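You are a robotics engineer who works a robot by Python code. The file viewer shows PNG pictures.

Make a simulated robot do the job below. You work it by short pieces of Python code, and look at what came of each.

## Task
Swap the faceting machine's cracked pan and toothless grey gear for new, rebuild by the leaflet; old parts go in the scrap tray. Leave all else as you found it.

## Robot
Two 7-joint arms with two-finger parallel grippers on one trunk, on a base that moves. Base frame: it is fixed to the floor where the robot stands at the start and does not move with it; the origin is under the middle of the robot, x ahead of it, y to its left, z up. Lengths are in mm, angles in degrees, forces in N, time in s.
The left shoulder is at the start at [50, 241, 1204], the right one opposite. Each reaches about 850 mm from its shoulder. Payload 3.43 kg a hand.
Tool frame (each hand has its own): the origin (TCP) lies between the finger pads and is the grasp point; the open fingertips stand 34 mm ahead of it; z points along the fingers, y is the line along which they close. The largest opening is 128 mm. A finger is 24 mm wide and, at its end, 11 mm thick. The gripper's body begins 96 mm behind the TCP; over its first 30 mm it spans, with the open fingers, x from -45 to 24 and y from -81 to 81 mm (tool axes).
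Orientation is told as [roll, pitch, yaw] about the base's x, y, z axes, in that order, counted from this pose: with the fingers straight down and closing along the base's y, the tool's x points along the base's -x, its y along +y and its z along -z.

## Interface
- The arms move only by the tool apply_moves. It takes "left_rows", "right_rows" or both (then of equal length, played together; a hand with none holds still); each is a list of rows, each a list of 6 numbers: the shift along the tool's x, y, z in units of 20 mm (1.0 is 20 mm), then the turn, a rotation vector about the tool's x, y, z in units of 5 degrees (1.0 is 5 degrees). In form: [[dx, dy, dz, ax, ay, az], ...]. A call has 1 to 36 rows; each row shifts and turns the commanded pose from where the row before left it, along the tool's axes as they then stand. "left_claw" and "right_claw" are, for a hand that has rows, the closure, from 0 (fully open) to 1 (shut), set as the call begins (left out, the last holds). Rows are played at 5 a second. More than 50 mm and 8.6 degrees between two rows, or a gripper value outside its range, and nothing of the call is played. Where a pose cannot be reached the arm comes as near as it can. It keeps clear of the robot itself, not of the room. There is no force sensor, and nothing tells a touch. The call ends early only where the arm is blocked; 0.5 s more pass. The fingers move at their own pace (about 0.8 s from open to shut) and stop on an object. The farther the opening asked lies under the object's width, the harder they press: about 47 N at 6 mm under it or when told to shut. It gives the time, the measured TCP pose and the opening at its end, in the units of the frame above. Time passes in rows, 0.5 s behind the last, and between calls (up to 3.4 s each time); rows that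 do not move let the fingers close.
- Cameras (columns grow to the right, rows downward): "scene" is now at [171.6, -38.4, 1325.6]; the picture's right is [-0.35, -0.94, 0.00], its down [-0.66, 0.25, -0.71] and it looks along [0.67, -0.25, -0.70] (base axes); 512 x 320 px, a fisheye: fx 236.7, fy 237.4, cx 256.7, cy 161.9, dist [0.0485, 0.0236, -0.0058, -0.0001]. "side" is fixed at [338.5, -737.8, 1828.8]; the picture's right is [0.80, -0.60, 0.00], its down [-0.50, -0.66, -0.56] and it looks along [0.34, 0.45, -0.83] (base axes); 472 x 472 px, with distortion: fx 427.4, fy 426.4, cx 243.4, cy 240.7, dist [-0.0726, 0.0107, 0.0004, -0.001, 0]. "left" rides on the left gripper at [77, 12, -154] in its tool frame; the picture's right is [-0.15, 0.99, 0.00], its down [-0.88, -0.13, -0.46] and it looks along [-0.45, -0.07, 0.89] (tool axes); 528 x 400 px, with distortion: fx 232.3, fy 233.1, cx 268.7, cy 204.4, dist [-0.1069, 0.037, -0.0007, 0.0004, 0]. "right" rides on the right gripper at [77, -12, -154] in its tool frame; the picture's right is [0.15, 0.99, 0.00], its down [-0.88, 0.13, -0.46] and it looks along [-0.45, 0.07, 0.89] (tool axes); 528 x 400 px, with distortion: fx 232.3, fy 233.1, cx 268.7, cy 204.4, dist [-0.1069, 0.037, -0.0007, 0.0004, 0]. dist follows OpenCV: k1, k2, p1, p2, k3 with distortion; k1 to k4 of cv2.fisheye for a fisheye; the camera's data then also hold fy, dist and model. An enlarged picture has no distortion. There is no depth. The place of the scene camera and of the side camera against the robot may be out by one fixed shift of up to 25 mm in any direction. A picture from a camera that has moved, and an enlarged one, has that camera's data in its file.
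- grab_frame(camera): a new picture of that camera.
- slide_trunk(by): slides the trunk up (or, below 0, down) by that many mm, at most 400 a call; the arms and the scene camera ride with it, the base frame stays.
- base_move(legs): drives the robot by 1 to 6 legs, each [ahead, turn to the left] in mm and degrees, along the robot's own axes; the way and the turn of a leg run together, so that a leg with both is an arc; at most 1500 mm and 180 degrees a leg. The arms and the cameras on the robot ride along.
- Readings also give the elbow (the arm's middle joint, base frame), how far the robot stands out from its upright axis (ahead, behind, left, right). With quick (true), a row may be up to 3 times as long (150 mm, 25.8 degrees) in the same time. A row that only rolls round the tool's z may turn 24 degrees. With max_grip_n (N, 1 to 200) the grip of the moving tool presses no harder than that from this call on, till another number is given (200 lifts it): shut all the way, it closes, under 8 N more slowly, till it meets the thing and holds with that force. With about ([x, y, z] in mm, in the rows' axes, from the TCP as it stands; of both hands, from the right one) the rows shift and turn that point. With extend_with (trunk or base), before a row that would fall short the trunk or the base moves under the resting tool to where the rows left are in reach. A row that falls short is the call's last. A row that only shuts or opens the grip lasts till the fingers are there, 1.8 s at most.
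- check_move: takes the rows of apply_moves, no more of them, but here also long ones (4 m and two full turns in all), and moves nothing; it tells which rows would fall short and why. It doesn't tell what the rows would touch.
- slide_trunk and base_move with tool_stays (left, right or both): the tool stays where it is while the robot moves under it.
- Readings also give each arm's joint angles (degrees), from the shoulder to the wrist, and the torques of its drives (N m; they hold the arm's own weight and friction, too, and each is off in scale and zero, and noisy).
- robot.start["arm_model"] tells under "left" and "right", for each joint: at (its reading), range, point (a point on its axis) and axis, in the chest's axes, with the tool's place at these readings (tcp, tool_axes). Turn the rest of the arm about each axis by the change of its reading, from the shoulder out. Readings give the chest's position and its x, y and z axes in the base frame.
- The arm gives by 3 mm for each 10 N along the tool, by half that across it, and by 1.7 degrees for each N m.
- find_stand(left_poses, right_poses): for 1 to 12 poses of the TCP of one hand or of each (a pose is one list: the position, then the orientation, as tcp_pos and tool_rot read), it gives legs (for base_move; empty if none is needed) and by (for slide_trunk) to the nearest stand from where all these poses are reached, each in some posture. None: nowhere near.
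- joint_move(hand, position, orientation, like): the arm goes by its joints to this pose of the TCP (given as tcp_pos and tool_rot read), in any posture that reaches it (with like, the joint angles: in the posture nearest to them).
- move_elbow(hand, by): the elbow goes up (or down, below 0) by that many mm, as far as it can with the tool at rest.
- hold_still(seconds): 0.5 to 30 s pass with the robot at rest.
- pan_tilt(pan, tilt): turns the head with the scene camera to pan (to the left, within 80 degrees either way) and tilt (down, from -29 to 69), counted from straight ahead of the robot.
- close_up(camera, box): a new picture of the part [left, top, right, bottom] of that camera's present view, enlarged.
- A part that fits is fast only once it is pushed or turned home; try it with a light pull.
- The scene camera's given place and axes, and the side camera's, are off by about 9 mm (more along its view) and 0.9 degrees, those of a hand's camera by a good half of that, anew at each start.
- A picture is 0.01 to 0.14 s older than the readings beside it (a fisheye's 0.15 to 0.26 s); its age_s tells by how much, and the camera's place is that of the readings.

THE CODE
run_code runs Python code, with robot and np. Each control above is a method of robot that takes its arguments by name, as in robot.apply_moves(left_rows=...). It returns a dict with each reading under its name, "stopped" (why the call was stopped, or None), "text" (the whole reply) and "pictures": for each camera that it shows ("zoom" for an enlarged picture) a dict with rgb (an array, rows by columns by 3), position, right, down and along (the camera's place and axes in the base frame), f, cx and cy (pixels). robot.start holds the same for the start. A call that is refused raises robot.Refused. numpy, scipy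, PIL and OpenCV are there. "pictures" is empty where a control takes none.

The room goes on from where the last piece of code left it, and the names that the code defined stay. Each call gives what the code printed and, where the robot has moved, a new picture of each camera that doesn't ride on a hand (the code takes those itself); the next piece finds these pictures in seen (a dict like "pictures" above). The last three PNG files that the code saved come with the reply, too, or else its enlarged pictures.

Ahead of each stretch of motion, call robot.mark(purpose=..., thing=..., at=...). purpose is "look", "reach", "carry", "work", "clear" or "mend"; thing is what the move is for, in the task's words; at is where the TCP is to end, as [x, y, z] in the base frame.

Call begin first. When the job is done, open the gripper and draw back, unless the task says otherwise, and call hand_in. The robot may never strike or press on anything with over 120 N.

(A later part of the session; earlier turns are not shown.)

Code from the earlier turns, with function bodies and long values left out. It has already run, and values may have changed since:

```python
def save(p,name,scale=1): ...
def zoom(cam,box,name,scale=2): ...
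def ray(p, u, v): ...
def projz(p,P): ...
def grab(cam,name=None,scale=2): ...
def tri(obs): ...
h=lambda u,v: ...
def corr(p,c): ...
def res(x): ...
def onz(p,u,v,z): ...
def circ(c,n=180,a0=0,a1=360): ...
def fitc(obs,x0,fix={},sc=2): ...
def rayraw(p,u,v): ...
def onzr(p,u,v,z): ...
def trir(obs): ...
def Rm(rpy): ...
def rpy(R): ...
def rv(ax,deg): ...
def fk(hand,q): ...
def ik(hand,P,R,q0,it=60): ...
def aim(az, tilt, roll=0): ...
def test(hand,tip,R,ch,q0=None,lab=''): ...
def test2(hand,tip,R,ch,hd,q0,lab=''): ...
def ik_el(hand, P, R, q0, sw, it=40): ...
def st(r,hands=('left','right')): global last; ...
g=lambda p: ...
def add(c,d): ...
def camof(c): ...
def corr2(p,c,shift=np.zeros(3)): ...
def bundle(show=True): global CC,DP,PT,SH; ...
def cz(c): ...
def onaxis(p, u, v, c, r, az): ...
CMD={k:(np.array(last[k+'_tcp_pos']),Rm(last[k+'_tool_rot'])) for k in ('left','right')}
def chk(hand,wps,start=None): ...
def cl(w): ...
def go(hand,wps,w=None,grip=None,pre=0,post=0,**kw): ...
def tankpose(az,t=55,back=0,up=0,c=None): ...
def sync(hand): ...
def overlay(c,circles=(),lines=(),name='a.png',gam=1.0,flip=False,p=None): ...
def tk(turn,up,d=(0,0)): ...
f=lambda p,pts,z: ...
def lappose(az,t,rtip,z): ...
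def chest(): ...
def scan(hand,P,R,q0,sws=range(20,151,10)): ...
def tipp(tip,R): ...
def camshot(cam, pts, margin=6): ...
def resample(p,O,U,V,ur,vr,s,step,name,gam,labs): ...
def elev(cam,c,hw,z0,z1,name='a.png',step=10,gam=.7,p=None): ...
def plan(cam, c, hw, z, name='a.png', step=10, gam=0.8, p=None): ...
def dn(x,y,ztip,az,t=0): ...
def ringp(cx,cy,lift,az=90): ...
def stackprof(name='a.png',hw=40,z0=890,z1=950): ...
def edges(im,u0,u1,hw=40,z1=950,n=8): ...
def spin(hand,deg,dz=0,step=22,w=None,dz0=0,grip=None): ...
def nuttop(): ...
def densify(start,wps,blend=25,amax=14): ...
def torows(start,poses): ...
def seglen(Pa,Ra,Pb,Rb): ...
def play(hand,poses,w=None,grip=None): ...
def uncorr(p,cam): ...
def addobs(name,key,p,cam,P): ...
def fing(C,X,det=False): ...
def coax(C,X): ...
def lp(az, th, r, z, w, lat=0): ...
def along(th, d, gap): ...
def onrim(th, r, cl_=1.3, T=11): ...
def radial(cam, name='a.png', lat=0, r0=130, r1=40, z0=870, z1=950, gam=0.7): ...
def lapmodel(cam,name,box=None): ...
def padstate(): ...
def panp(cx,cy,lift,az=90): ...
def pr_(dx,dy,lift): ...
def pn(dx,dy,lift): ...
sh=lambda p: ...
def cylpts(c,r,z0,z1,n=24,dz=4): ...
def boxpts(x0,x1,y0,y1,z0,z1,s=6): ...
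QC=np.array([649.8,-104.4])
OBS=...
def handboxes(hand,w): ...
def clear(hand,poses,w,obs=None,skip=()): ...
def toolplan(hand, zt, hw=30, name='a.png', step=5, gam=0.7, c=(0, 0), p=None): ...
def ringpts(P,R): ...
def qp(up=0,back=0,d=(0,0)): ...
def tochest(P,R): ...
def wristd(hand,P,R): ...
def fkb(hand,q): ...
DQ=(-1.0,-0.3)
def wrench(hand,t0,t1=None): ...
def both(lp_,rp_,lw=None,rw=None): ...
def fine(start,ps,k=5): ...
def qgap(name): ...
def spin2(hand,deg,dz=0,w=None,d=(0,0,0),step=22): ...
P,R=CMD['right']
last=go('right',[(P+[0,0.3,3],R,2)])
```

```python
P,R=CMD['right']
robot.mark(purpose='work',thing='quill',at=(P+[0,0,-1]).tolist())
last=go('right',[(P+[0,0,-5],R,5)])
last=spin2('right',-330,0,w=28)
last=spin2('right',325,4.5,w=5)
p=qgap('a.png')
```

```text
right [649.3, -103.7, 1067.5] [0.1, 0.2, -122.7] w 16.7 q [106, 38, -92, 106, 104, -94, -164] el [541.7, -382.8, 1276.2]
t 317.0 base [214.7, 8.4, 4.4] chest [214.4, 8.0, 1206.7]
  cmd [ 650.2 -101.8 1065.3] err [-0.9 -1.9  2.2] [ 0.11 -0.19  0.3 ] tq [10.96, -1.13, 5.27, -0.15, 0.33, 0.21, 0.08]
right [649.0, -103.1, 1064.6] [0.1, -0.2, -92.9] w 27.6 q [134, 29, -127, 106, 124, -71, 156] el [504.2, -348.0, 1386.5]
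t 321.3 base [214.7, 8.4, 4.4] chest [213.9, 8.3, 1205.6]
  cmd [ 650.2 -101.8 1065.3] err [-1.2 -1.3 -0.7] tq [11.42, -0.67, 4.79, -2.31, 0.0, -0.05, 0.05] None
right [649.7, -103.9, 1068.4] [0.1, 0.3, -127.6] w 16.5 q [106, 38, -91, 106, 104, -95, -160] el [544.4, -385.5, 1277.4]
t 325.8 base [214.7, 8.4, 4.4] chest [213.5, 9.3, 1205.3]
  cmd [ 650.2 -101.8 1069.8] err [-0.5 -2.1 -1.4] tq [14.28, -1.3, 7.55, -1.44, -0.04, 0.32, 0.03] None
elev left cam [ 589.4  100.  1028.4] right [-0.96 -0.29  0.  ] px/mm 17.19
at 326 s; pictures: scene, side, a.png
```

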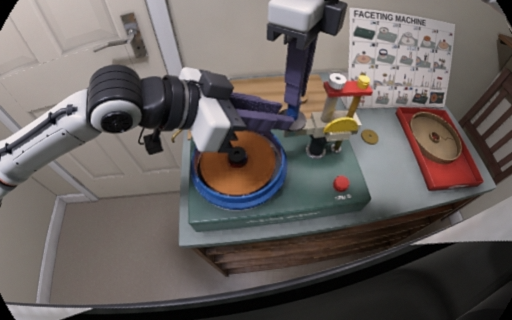

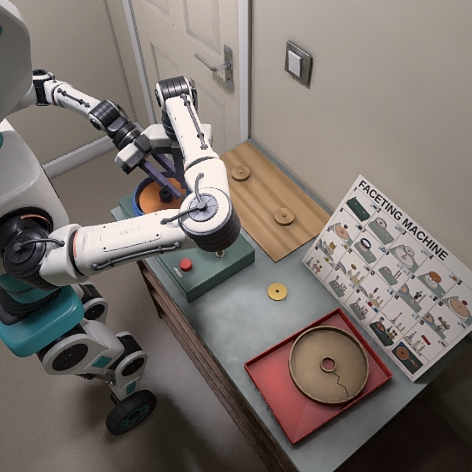

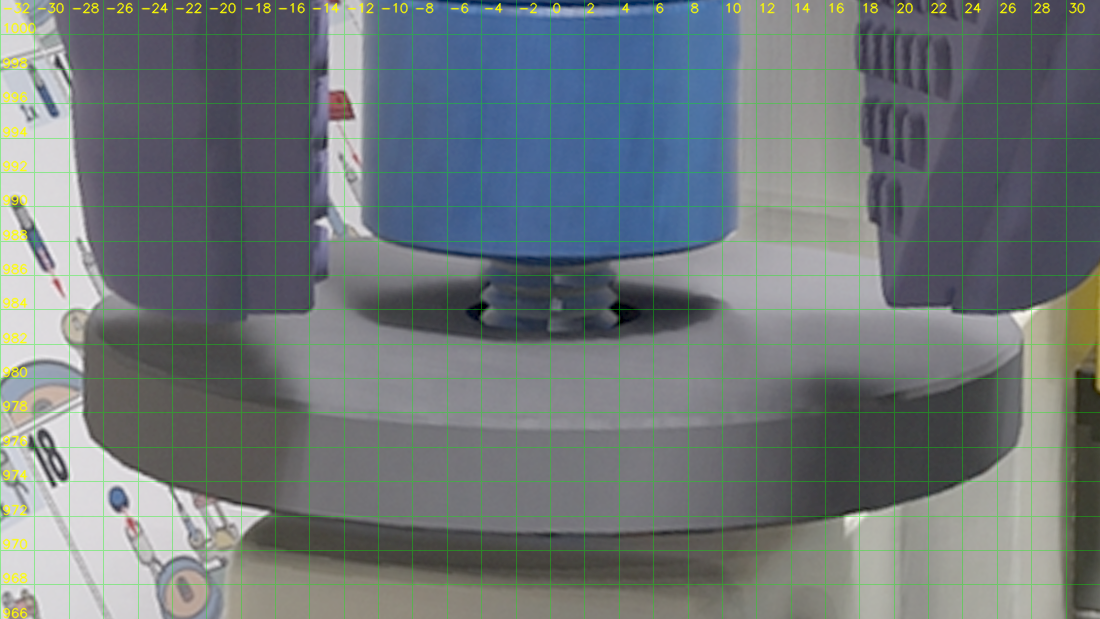

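```python
P,R=CMD['right']
robot.mark(purpose='work',thing='quill',at=(P+[0,0,0.5]).tolist())
last=spin2('right',-325,0,w=28,d=(0,0,-3.4))
last=spin2('right',325,4.2,w=5)
p=qgap('a.png')
```

```text
right [650.2, -104.7, 1066.7] [-0.1, 0.1, -92.9] w 28.5 q [133, 30, -126, 106, 123, -72, 156] el [503.7, -350.8, 1387.1]
t 329.6 base [214.7, 8.4, 4.4] chest [213.1, 9.6, 1205.5]
  cmd [ 650.2 -101.8 1066.4] err [ 0.  -2.9  0.3] tq [10.64, -1.65, 4.57, -2.66, -0.03, 0.03, 0.05] None
right [649.0, -102.2, 1072.1] [0.0, 0.1, -127.4] w 16.6 q [106, 38, -91, 106, 104, -95, -160] el [544.8, -384.7, 1273.3]
t 333.8 base [214.7, 8.4, 4.4] chest [214.1, 8.1, 1206.2]
  cmd [ 650.2 -101.8 1070.6] err [-1.2 -0.4  1.5] tq [12.01, -0.37, 5.95, -1.0, 0.08, -0.02, 0.09] None
elev left cam [ 589.1  100.3 1028.7] right [-0.96 -0.29  0.  ] px/mm 17.19
at 334 s; pictures: scene, side, a.png
```

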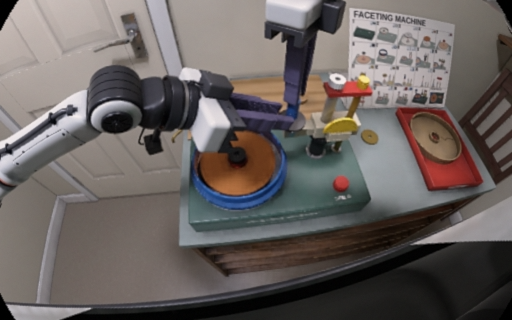

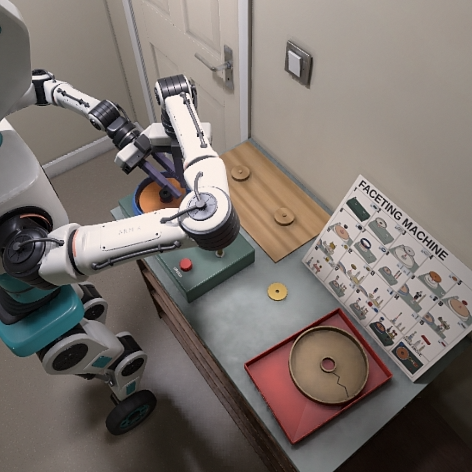

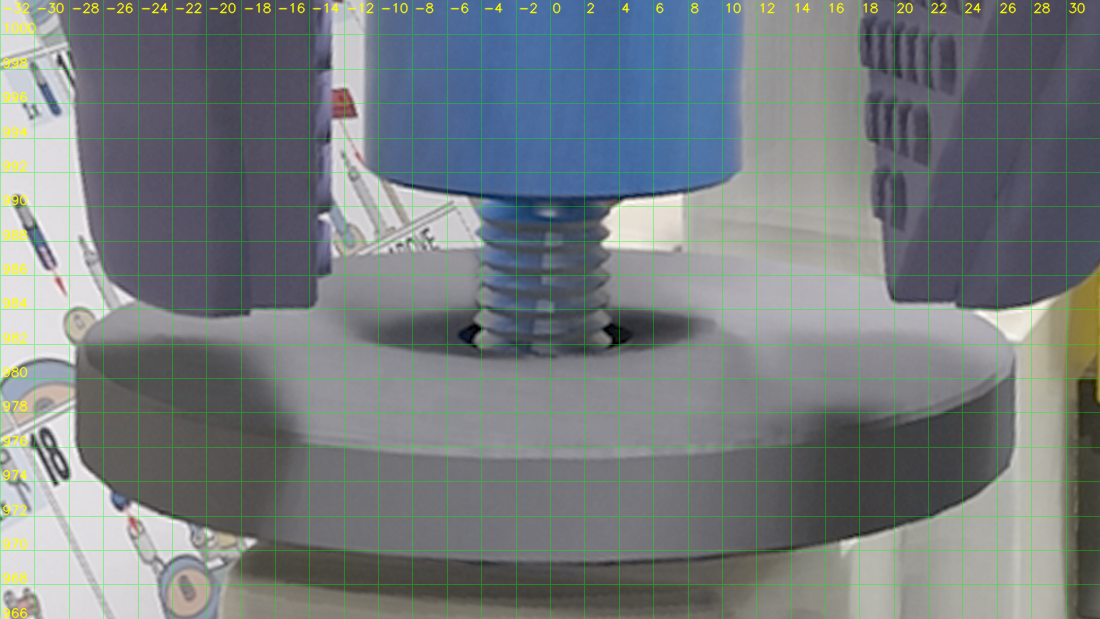

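```python
P,R=CMD['right'];azr=rpy(R)[2]%360;print(azr)
P1=P+[0,0,7]
rp_=[(P+[0,0,3.5],R),(P1,R@rv([0,0,1],8))]+[(P1,R@rv([0,0,1],a)) for a in (26,48,70,92,110,azr-110)]
lp_=[CMD['left']]*3+densify(CMD['left'],[(*qp(11.5,28,DQ),6),(*qp(11.5,4.5,DQ),8)])
print(len(rp_),len(lp_))
robot.mark(purpose='reach',thing='quill',at=qp(11.5,4.5,DQ)[0].tolist())
last=both(lp_,rp_,30,None)
p=elev('left',QC,45,965,1075,'a.png',5)
p=toolplan('right',last['right_tcp_pos'][2]-1025,35,'b.png')
p=elev('scene',QC,60,960,1120,'c.png',5)
```

```text
232.00000000000003
8 9
left [643.1, -88.0, 1029.1] [-0.1, -57.9, -70.0] w 29.4 q [68, 25, -76, 114, 61, -44, 14] el [504.4, 390.8, 1102.6]
right [649.8, -103.0, 1078.8] [-0.3, 0.1, 110.5] w 16.6 q [115, 37, -101, 105, 110, -89, -40] el [531.7, -378.5, 1311.2]
t 336.0 base [214.7, 8.4, 4.4] chest [214.6, 8.3, 1205.5]
  left cmd [ 642.9  -88.5 1029.4] err [ 0.2  0.5 -0.3] [ 0.08  0.08 -0.08] tq [11.28, -0.77, 6.28, 2.86, -0.27, 1.11, 0.0]
  right cmd [ 650.2 -101.8 1077.6] err [-0.4 -1.2  1.2] [ 0.01 -0.32  0.5 ] tq [11.44, -1.35, 5.89, -1.11, -0.15, 0.15, 0.11]
elev left cam [ 600.    69.3 1040.1] right [-0.96 -0.28  0.  ] px/mm 8.18
elev scene cam [ 361.8   -6.7 1300. ] right [-0.36 -0.93  0.  ] px/mm 5.62
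at 336 s; pictures: scene, side, a.png, b.png, c.png
```

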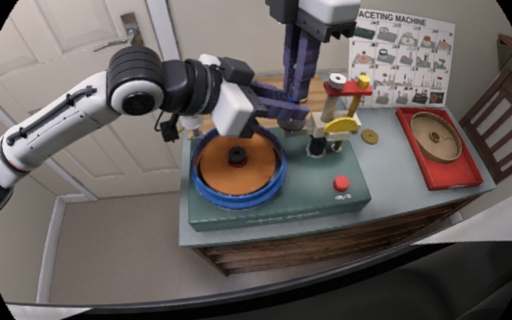

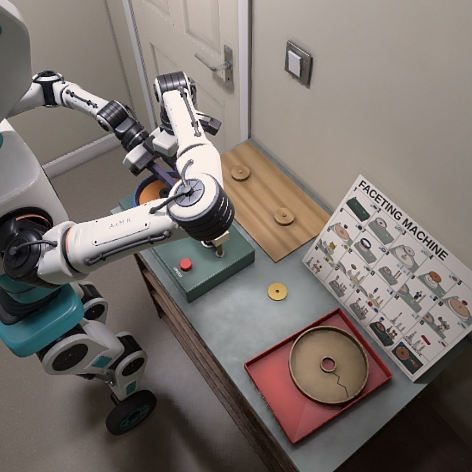

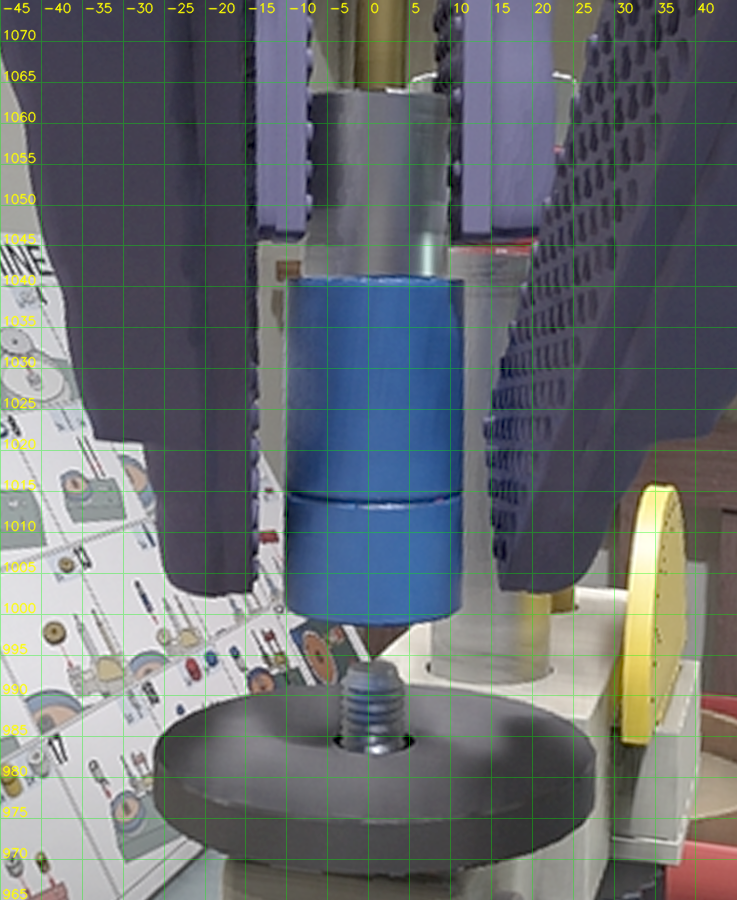

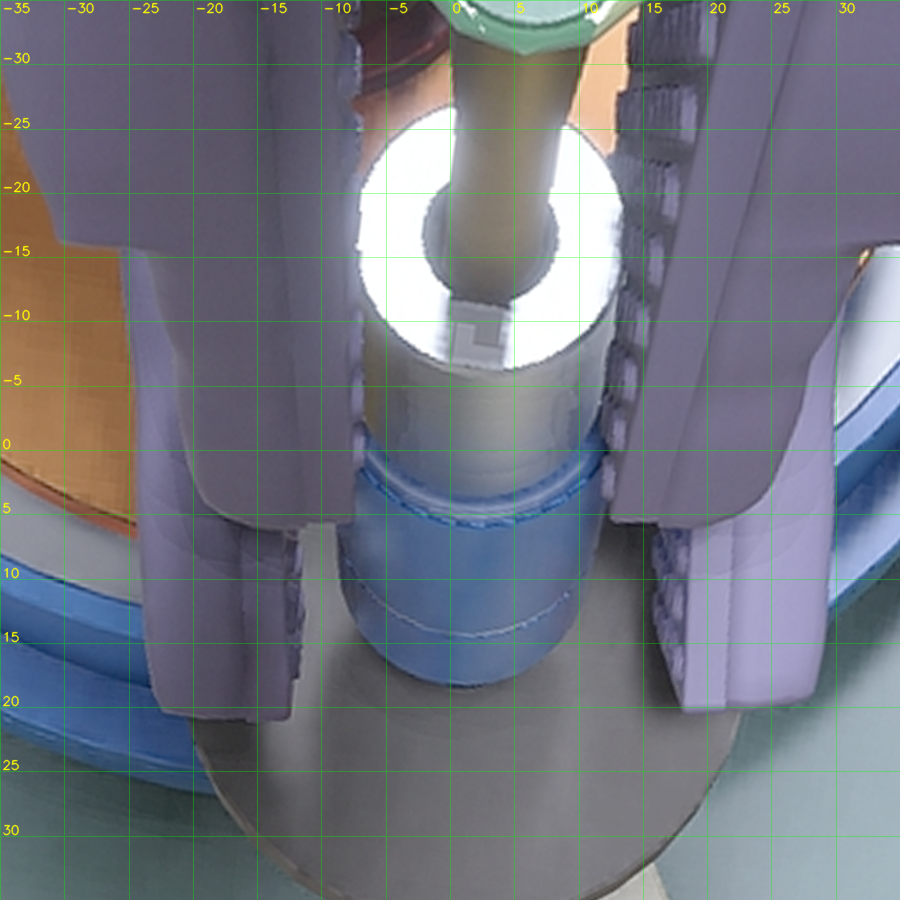

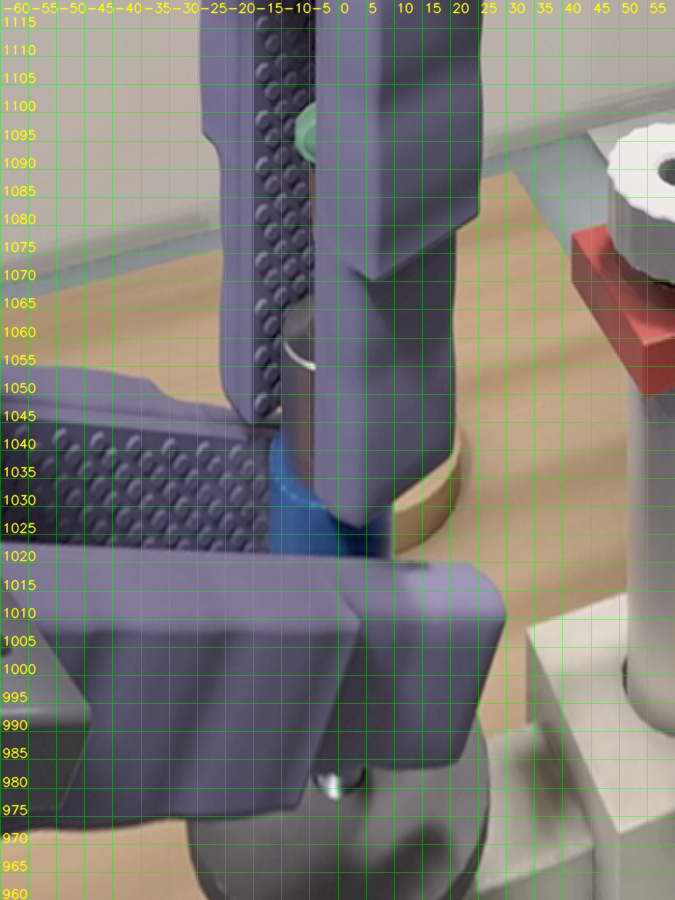

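```python
robot.mark(purpose='reach',thing='quill',at=CMD['left'][0].tolist())
last=go('left',[],w=10,post=2)
QH=(CMD['left'],np.array(last['left_tcp_pos']),np.array(last['right_tcp_pos']),CMD['right'])
robot.mark(purpose='clear',thing='quill',at=CMD['right'][0].tolist())
last=go('right',[],w=68,post=2)
p=elev('left',QC,45,965,1075,'a.png',5)
QHOLD=qp(62,135,DQ)
lp_=densify(CMD['left'],[(*qp(20,45,DQ),18),(*QHOLD,28)],amax=8)
rp_=[CMD['right']]*5+densify(CMD['right'],[(*dn(650.3,-102.5,997,100),18)])
robot.mark(purpose='reach',thing='toothless grey gear',at=dn(650.3,-102.5,976,100)[0].tolist())
last=both(lp_,rp_)
p=elev('left',QC,50,955,1025,'b.png',5)
p=toolplan('right',last['right_tcp_pos'][2]-983,45,'c.png')
```

```text
left [643.5, -87.8, 1029.0] [-0.1, -57.9, -70.0] w 20.7 q [68, 25, -76, 114, 61, -44, 14] el [504.4, 390.8, 1102.6]
t 337.0 base [214.7, 8.4, 4.4] chest [214.5, 8.4, 1205.5]
  cmd [ 642.9  -88.5 1029.4] err [ 0.6  0.7 -0.4] [ 0.08  0.08 -0.08] tq [11.65, -1.81, 6.3, 3.4, 0.01, 1.08, 0.0]
right [649.7, -103.0, 1078.8] [-0.2, 0.0, 110.5] w 68.1 q [115, 37, -101, 105, 110, -89, -40] el [531.7, -378.5, 1311.2]
t 338.2 base [214.7, 8.4, 4.4] chest [214.6, 8.4, 1205.5]
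  cmd [ 650.2 -101.8 1077.6] err [-0.5 -1.2  1.2] [ 0.07 -0.19  0.5 ] tq [12.02, -0.72, 5.28, -1.29, -0.1, -0.02, 0.04]
elev left cam [ 599.8   69.3 1039.9] right [-0.96 -0.28  0.  ] px/mm 8.18
left [597.9, 33.9, 1079.8] [-0.1, -57.9, -70.0] w 20.7 q [71, 51, -69, 132, 81, -44, 4] el [425.5, 500.1, 1145.2]
right [650.1, -102.6, 1032.6] [0.0, 0.1, 100.5] w 68.1 q [111, 37, -104, 108, 105, -84, -29] el [539.0, -378.3, 1294.9]
t 340.5 base [214.7, 8.4, 4.4] chest [214.2, 8.8, 1207.2]
  left cmd [ 598.3   34.1 1079.9] err [-0.4 -0.2 -0.1] [ 0.08  0.08 -0.08] tq [9.85, 1.17, 5.95, 1.45, -0.03, 1.18, -0.06]
  right cmd [ 650.3 -102.5 1031. ] err [-0.2 -0.1  1.6] [-0.1  -0.02  0.5 ] tq [11.44, -1.02, 5.58, -0.41, -0.14, 0.1, 0.07]
elev left cam [ 556.1  191.4 1089.7] right [-0.95 -0.3   0.  ] px/mm 11.0
at 340 s; pictures: scene, side, a.png, b.png, c.png
```

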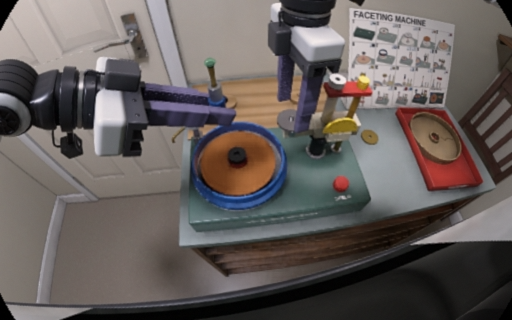

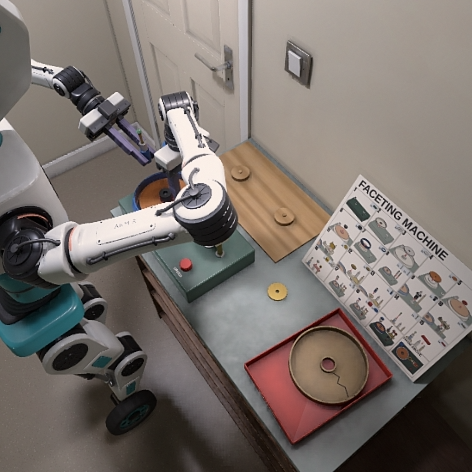

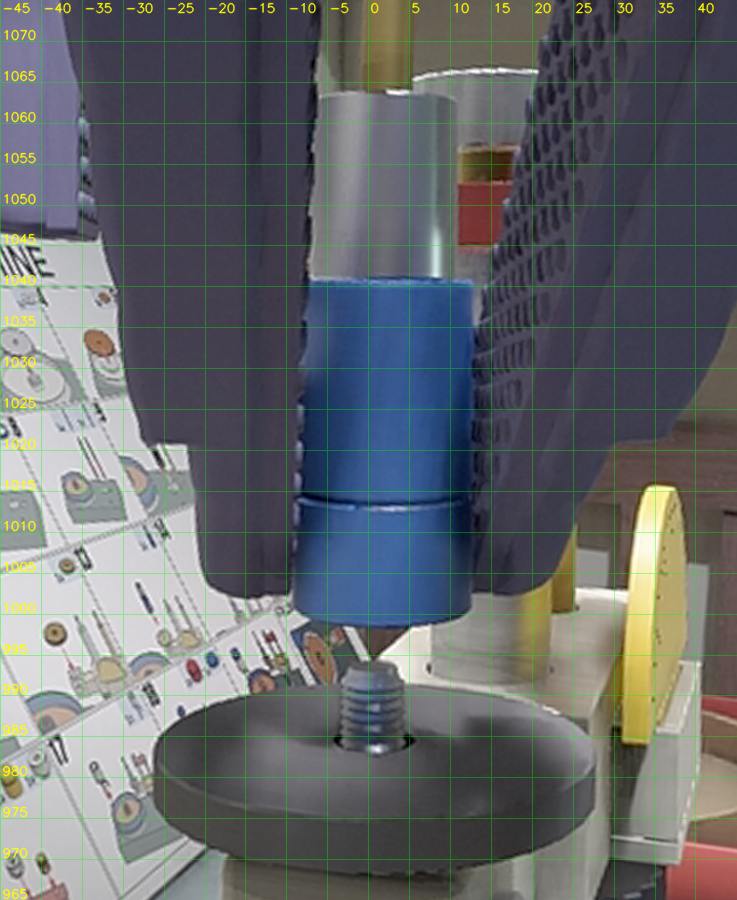

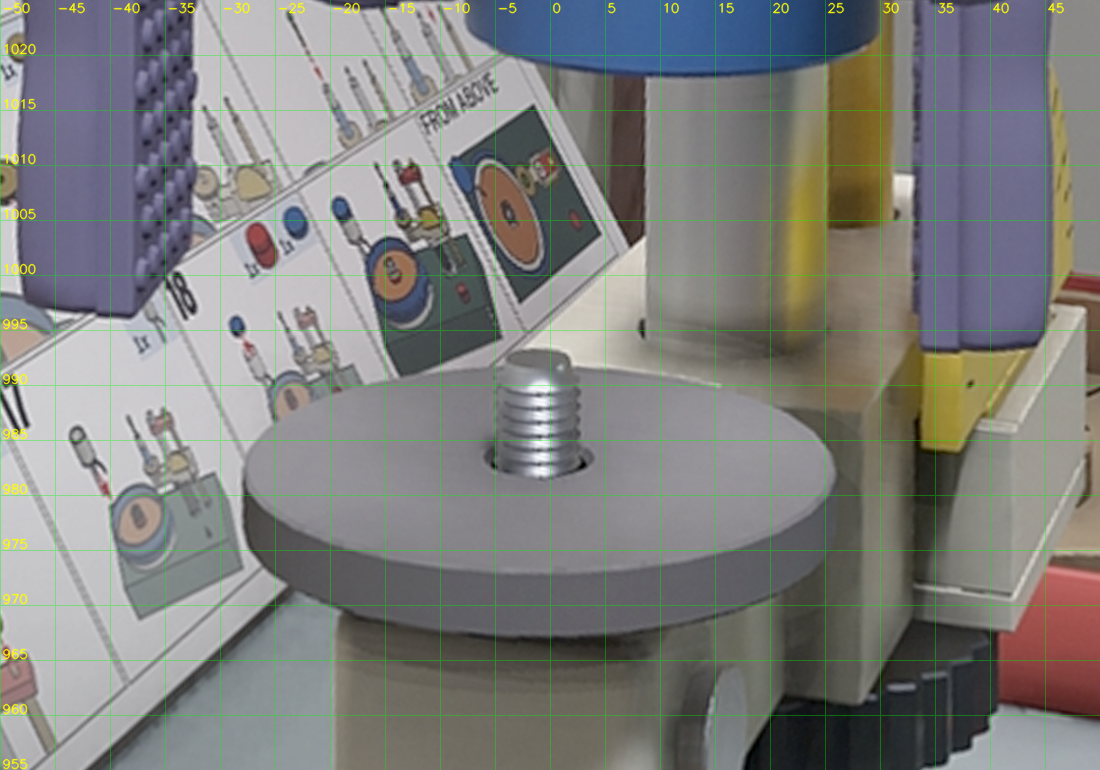

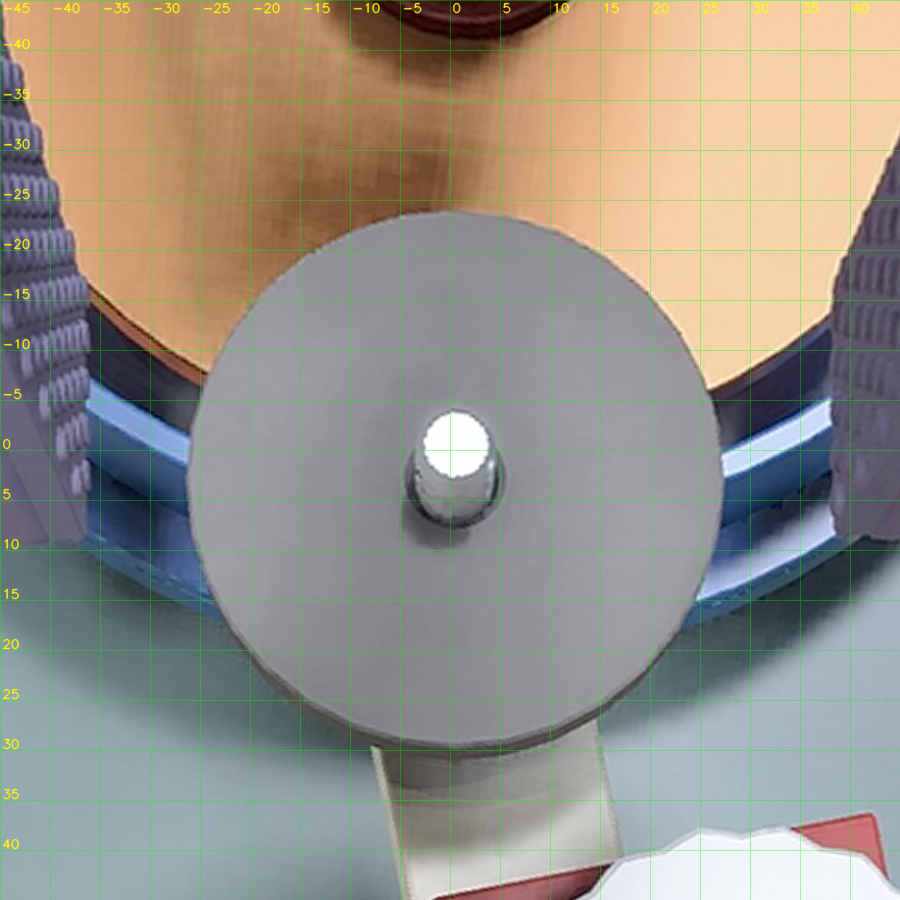

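```python
p=plan('side',(630,-560),190,803,'a.png',20)
p=plan('side',(723,-376),50,806,'b.png',5)
p=plan('scene',(630,-560),190,803,'c.png',20)
```

```text
plan side cam [ 337.  -755.7 1823.5] px/mm 2.37
plan side cam [ 337.  -755.7 1823.5] px/mm 9.0
plan scene cam [ 361.7   -6.6 1301.8] px/mm 2.37
at 340 s; pictures: a.png, b.png, c.png
```

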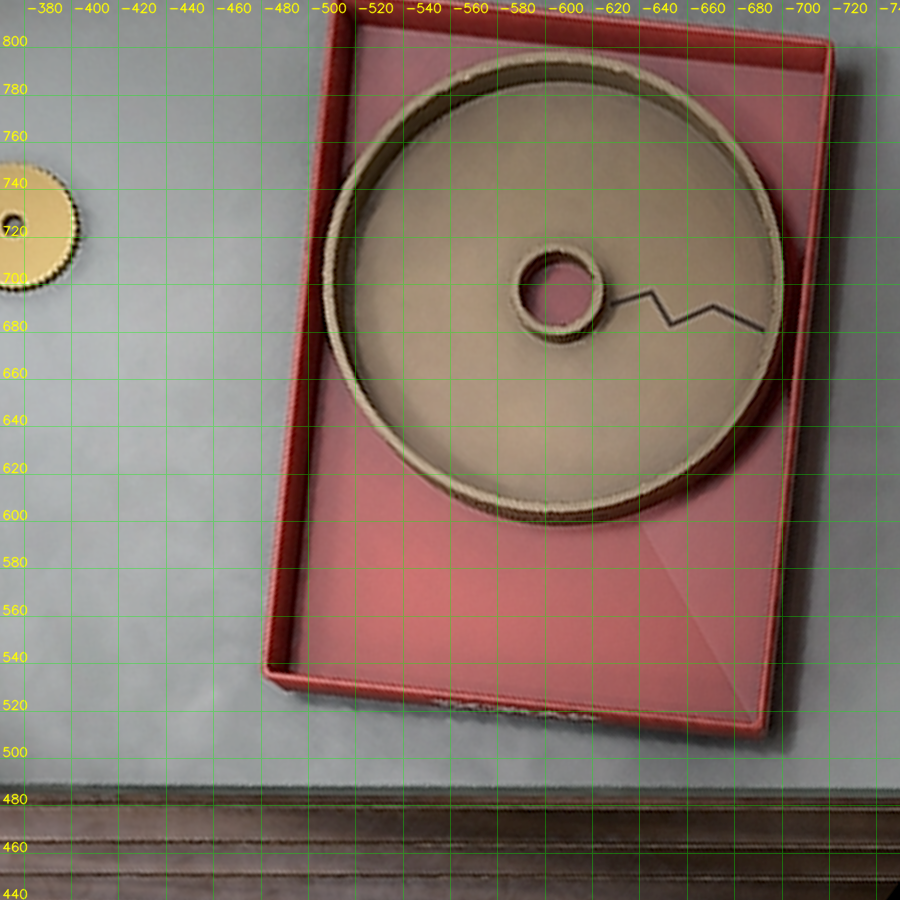

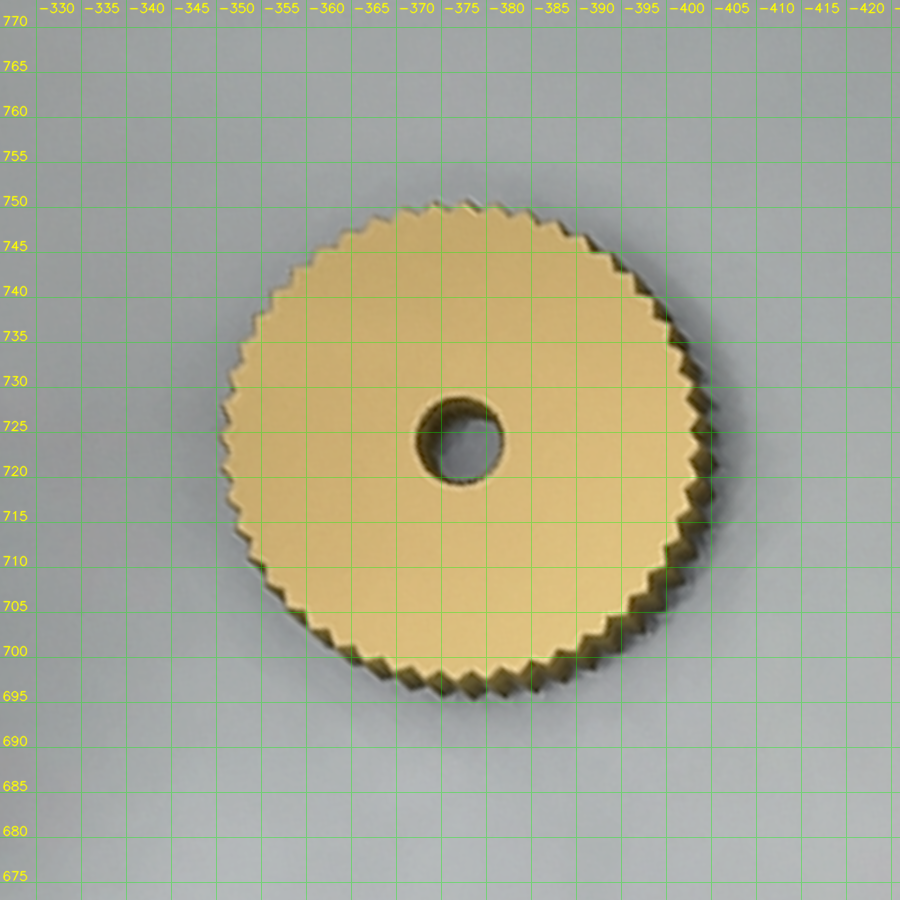

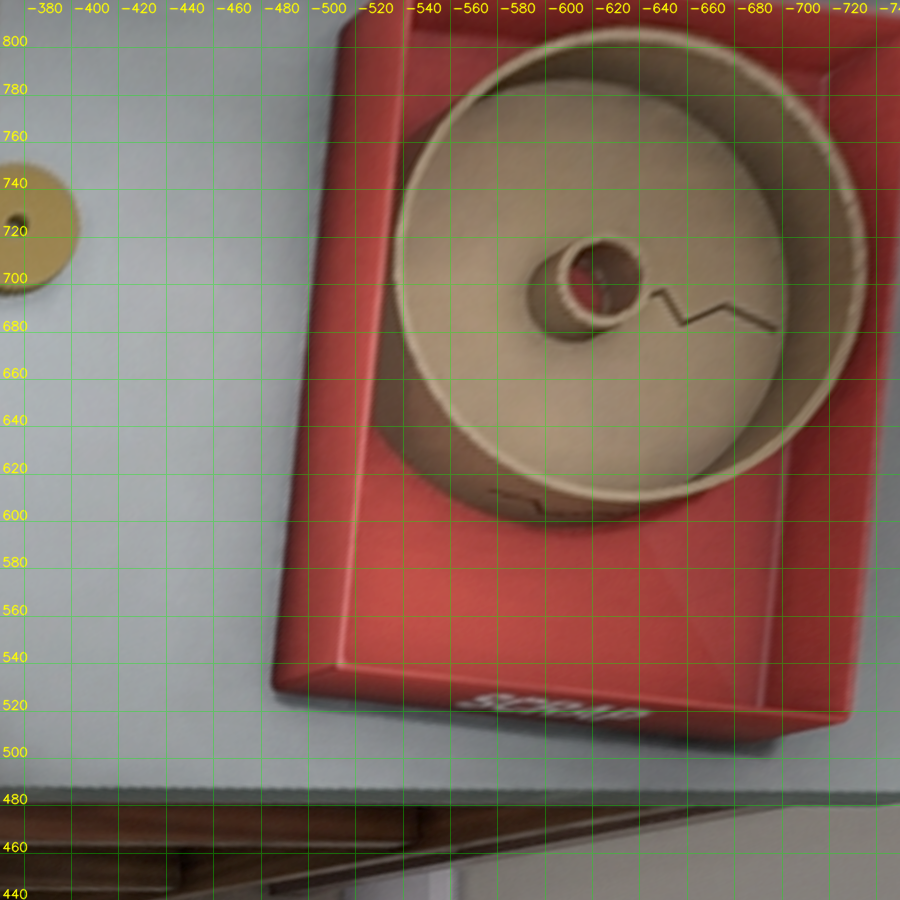

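```python
GP=np.array([650.0,-103.4])
OBS2={k:v for k,v in OBS.items() if k not in('quill','gear')}
robot.mark(purpose='reach',thing='toothless grey gear',at=dn(*GP,974.5,100)[0].tolist())
last=go('right',[(*dn(*GP,974.5,100),9)],w=64)
p=elev('left',QC,50,955,1025,'a.png',5)
last=go('right',[],w=44,post=2)
GG=np.array(last['right_tcp_pos'])
p=elev('left',QC,50,955,1025,'b.png',5)
p=toolplan('right',last['right_tcp_pos'][2]-983,45,'c.png')
Rw=[(*dn(*GP,1000,100),7,6),(*dn(565,-120,1012,90),35),(*dn(548,-300,985,55),48),(*dn(566,-545,865,12),48),(*dn(568,-551,830,10),16)]
ps=densify(CMD['right'],Rw);clear('right',fine(CMD['right'],ps),54,OBS2);chk('right',ps)
```

```text
right [650.7, -104.4, 1010.0] [-0.1, 0.1, 100.5] w 64.1 q [108, 38, -105, 108, 103, -82, -28] el [541.9, -379.4, 1284.2]
t 341.7 base [214.7, 8.4, 4.4] chest [214.2, 8.8, 1207.2]
  cmd [ 650.  -103.4 1008.5] err [ 0.7 -1.   1.5] [-0.08 -0.12  0.5 ] tq [11.88, -0.94, 5.59, -0.57, -0.01, -0.01, 0.04]
elev left cam [ 556.   191.6 1089.6] right [-0.95 -0.31  0.  ] px/mm 11.0
right [650.5, -104.4, 1011.1] [0.0, 0.0, 100.5] w 52.7 q [108, 37, -105, 108, 103, -82, -28] el [541.9, -379.4, 1284.2]
t 342.7 base [214.7, 8.4, 4.4] chest [214.2, 8.8, 1207.2]
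  cmd [ 650.  -103.4 1008.5] err [ 0.5 -1.   2.6] [0.  0.  0.5] tq [11.99, -0.55, 5.58, -0.49, -0.12, -0.09, 0.05]
elev left cam [ 556.   191.6 1089.6] right [-0.95 -0.31  0.  ] px/mm 11.0
clear {'head': (9.9, 'f+', 0), 'mast': (16.7, 'F-', 36)} n 105
every row is in reach
at 343 s; pictures: scene, side, a.png, b.png, c.png
```

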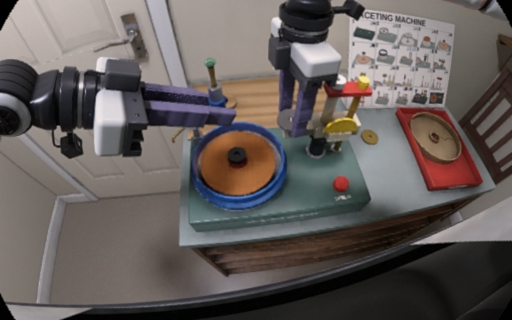

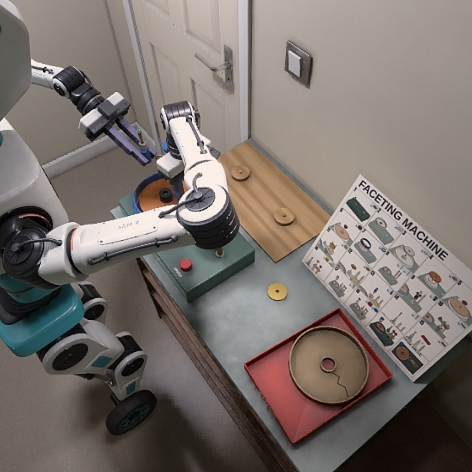

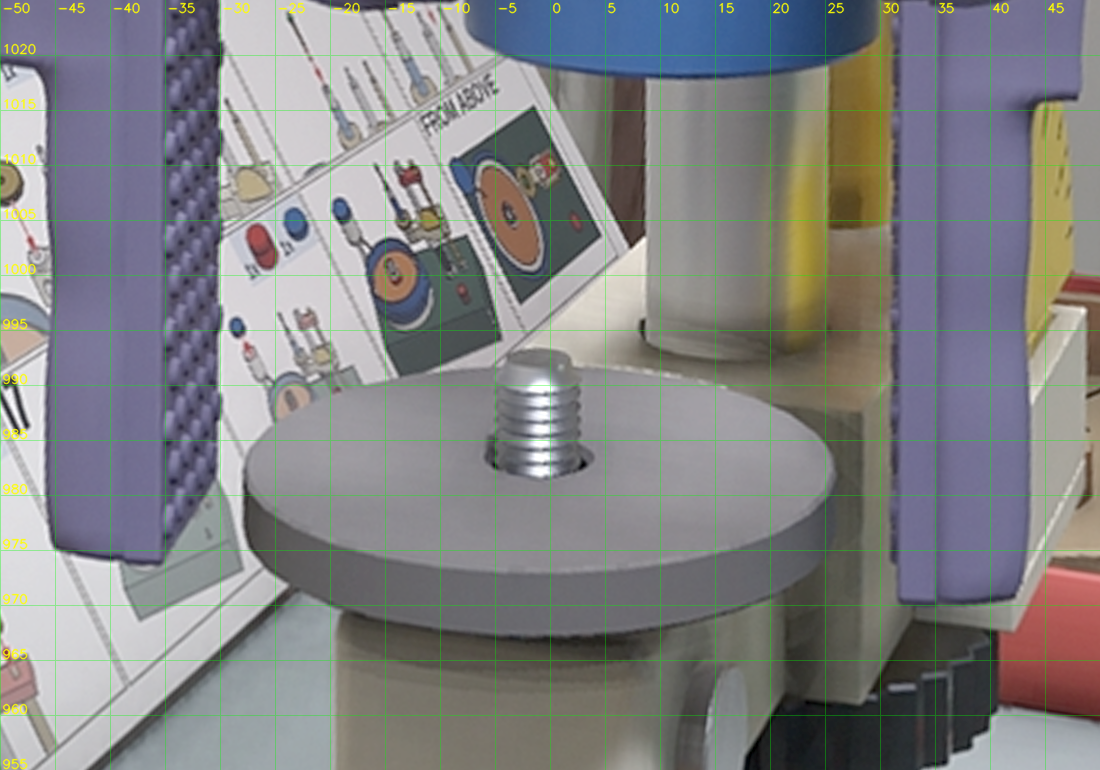

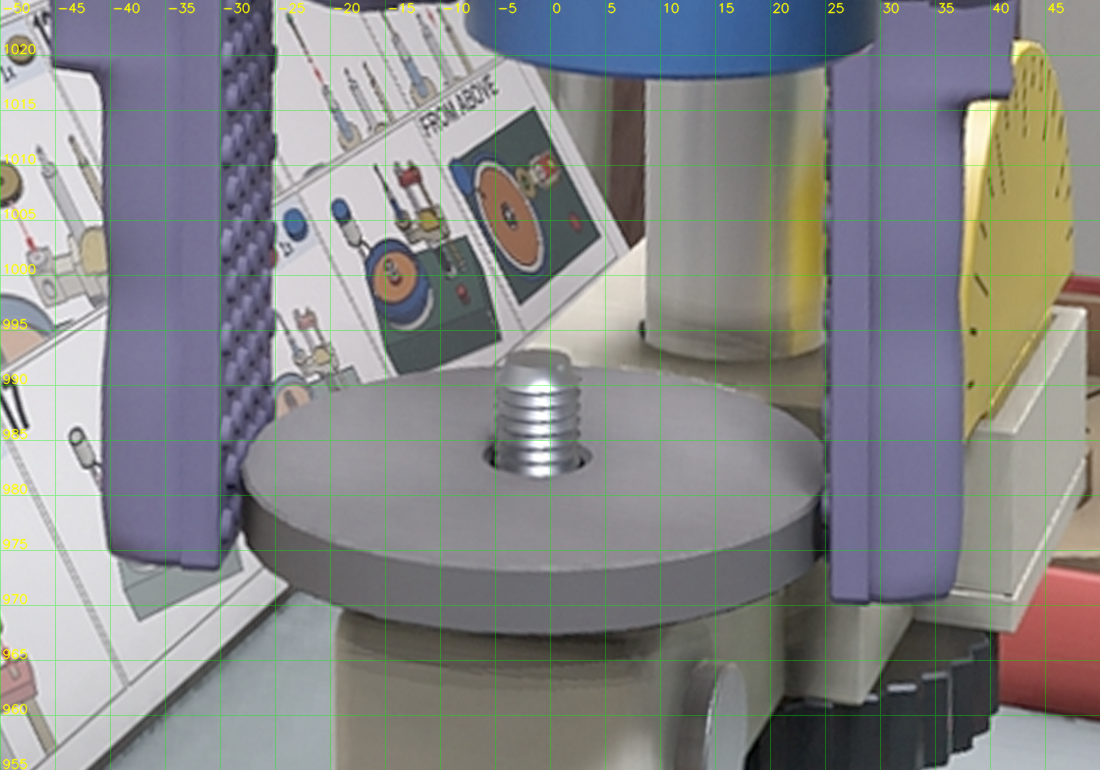

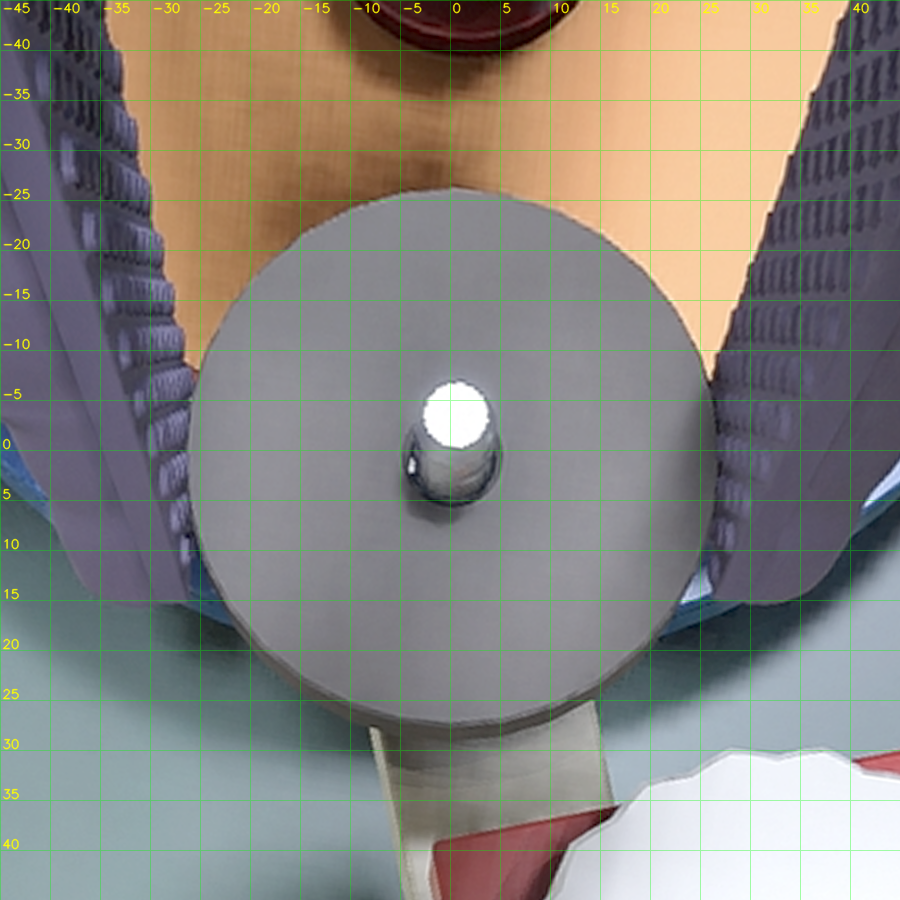

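```python
robot.mark(purpose='carry',thing='toothless grey gear',at=dn(568,-551,803,10)[0].tolist())
RT1=last['right_joint torques']
last=go('right',[(*dn(*GP,998,100),6)])
p=elev('left',QC,50,955,1025,'a.png',5)
F=wrench('right',RT1)
if abs(F[2])<3.5:
    Rw=[(*dn(565,-120,1014,90),35),(*dn(548,-300,985,55),48),(*dn(566,-545,865,12),48),(*dn(568,-551,812,10),18)]
    last=go('right',Rw)
    p=plan('right',(568,-551),70,812,'b.png',10)
    p=elev('scene',(568,-551),80,780,880,'c.png',10)
```

```text
right [650.0, -105.1, 1034.3] [0.0, 0.0, 100.5] w 52.7 q [111, 38, -104, 108, 105, -84, -29] el [533.9, -384.5, 1296.0]
t 343.8 base [214.7, 8.4, 4.4] chest [213.3, 8.3, 1207.0]
  cmd [ 650.  -103.4 1032. ] err [ 0.  -1.7  2.3] [0.  0.  0.5] tq [12.35, -0.87, 5.66, -1.31, 0.01, -0.06, 0.04]
elev left cam [ 556.   191.6 1089.6] right [-0.95 -0.31  0.  ] px/mm 11.0
force on the thing [-0.1  0.2  0.9] | with moments [ 3.47  2.03  1.28 -0.42  0.93  0.01]
Traceback (most recent call last):
  File "code140", line 8, in <module>
    last=go('right',Rw)
  File "code21", line 56, in go
    r=robot.apply_moves(**a);CMD[hand]=poses[n-1];poses=poses[n:]
Refused: row 6 steps farther than a row can; nothing moved
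at 344 s; pictures: scene, side, a.png
```

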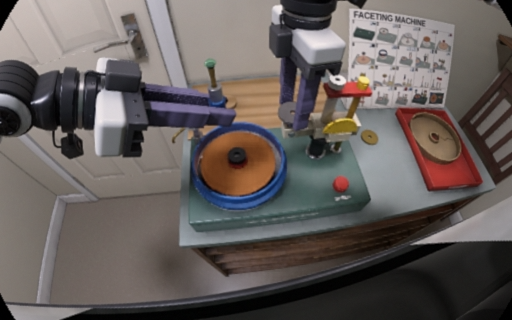

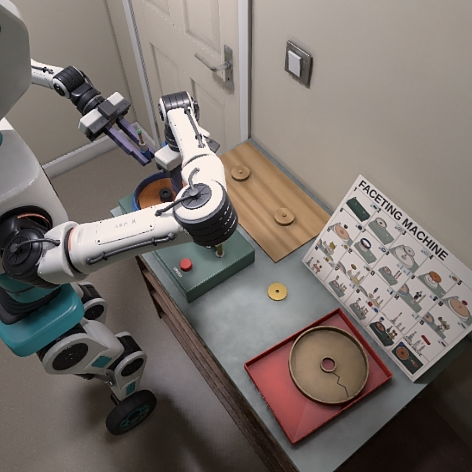

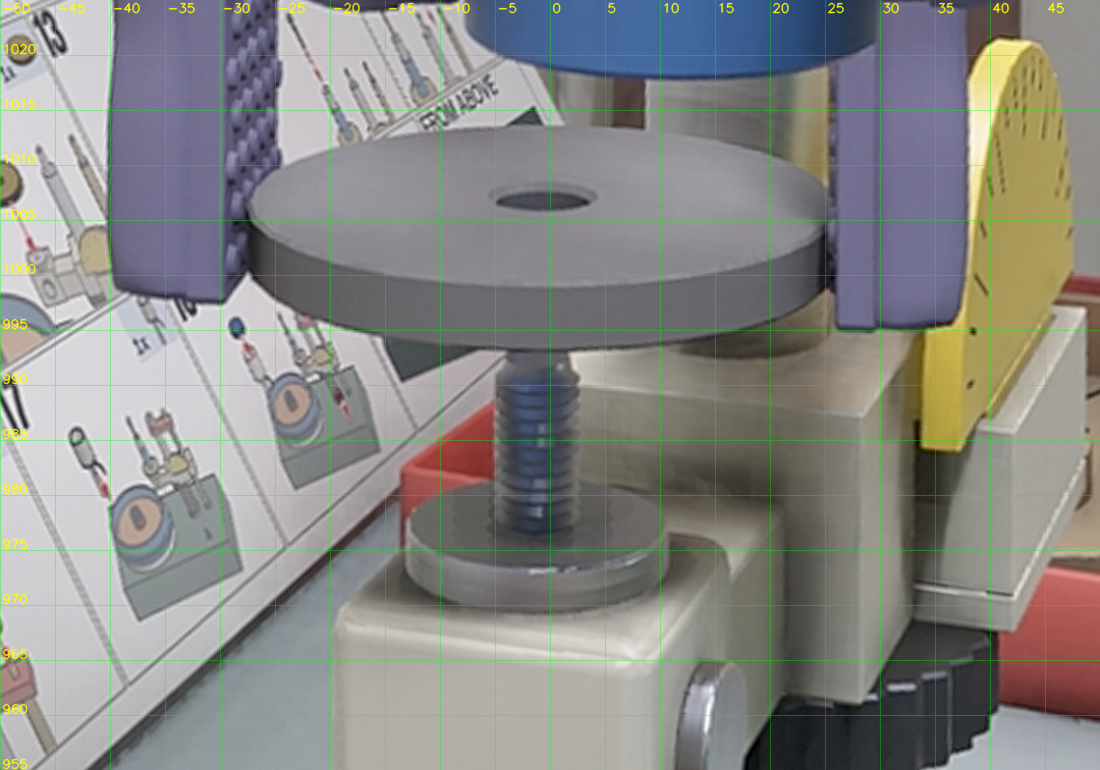

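```python
Rw=[(*dn(565,-120,1014,90),35),(*dn(548,-300,985,55),43),(*dn(566,-545,865,12),43),(*dn(568,-551,812,10),18)]
rows=np.array(torows(CMD['right'],densify(CMD['right'],Rw)));print(np.linalg.norm(rows[:,:3],axis=1).max()*20,np.linalg.norm(rows[:,3:],axis=1).max()*5)
robot.mark(purpose='carry',thing='toothless grey gear',at=dn(568,-551,803,10)[0].tolist())
last=go('right',Rw)
p=plan('right',(568,-551),70,812,'b.png',10)
p=elev('scene',(568,-551),80,780,880,'c.png',10)
```

```text
41.05466458666569 7.746163129559552
right [570.4, -552.4, 845.9] [-0.2, 0.0, 10.4] w 52.7 q [106, 97, -127, 92, 87, -70, -9] el [288.5, -537.9, 1188.2]
t 348.1 base [214.7, 8.4, 4.4] chest [215.1, 7.9, 1206.6]
  cmd [ 568. -551.  846.] err [ 2.4 -1.4 -0.1] [-0.2  -0.04  0.4 ] tq [4.61, -3.74, 6.3, 1.07, -0.09, -0.1, 0.04]
plan right cam [ 493.  -571.7 1006.1] px/mm 6.43
elev scene cam [ 361.8   -6.7 1301.2] right [-0.94 -0.33  0.  ] px/mm 6.88
at 348 s; pictures: scene, side, b.png, c.png
```

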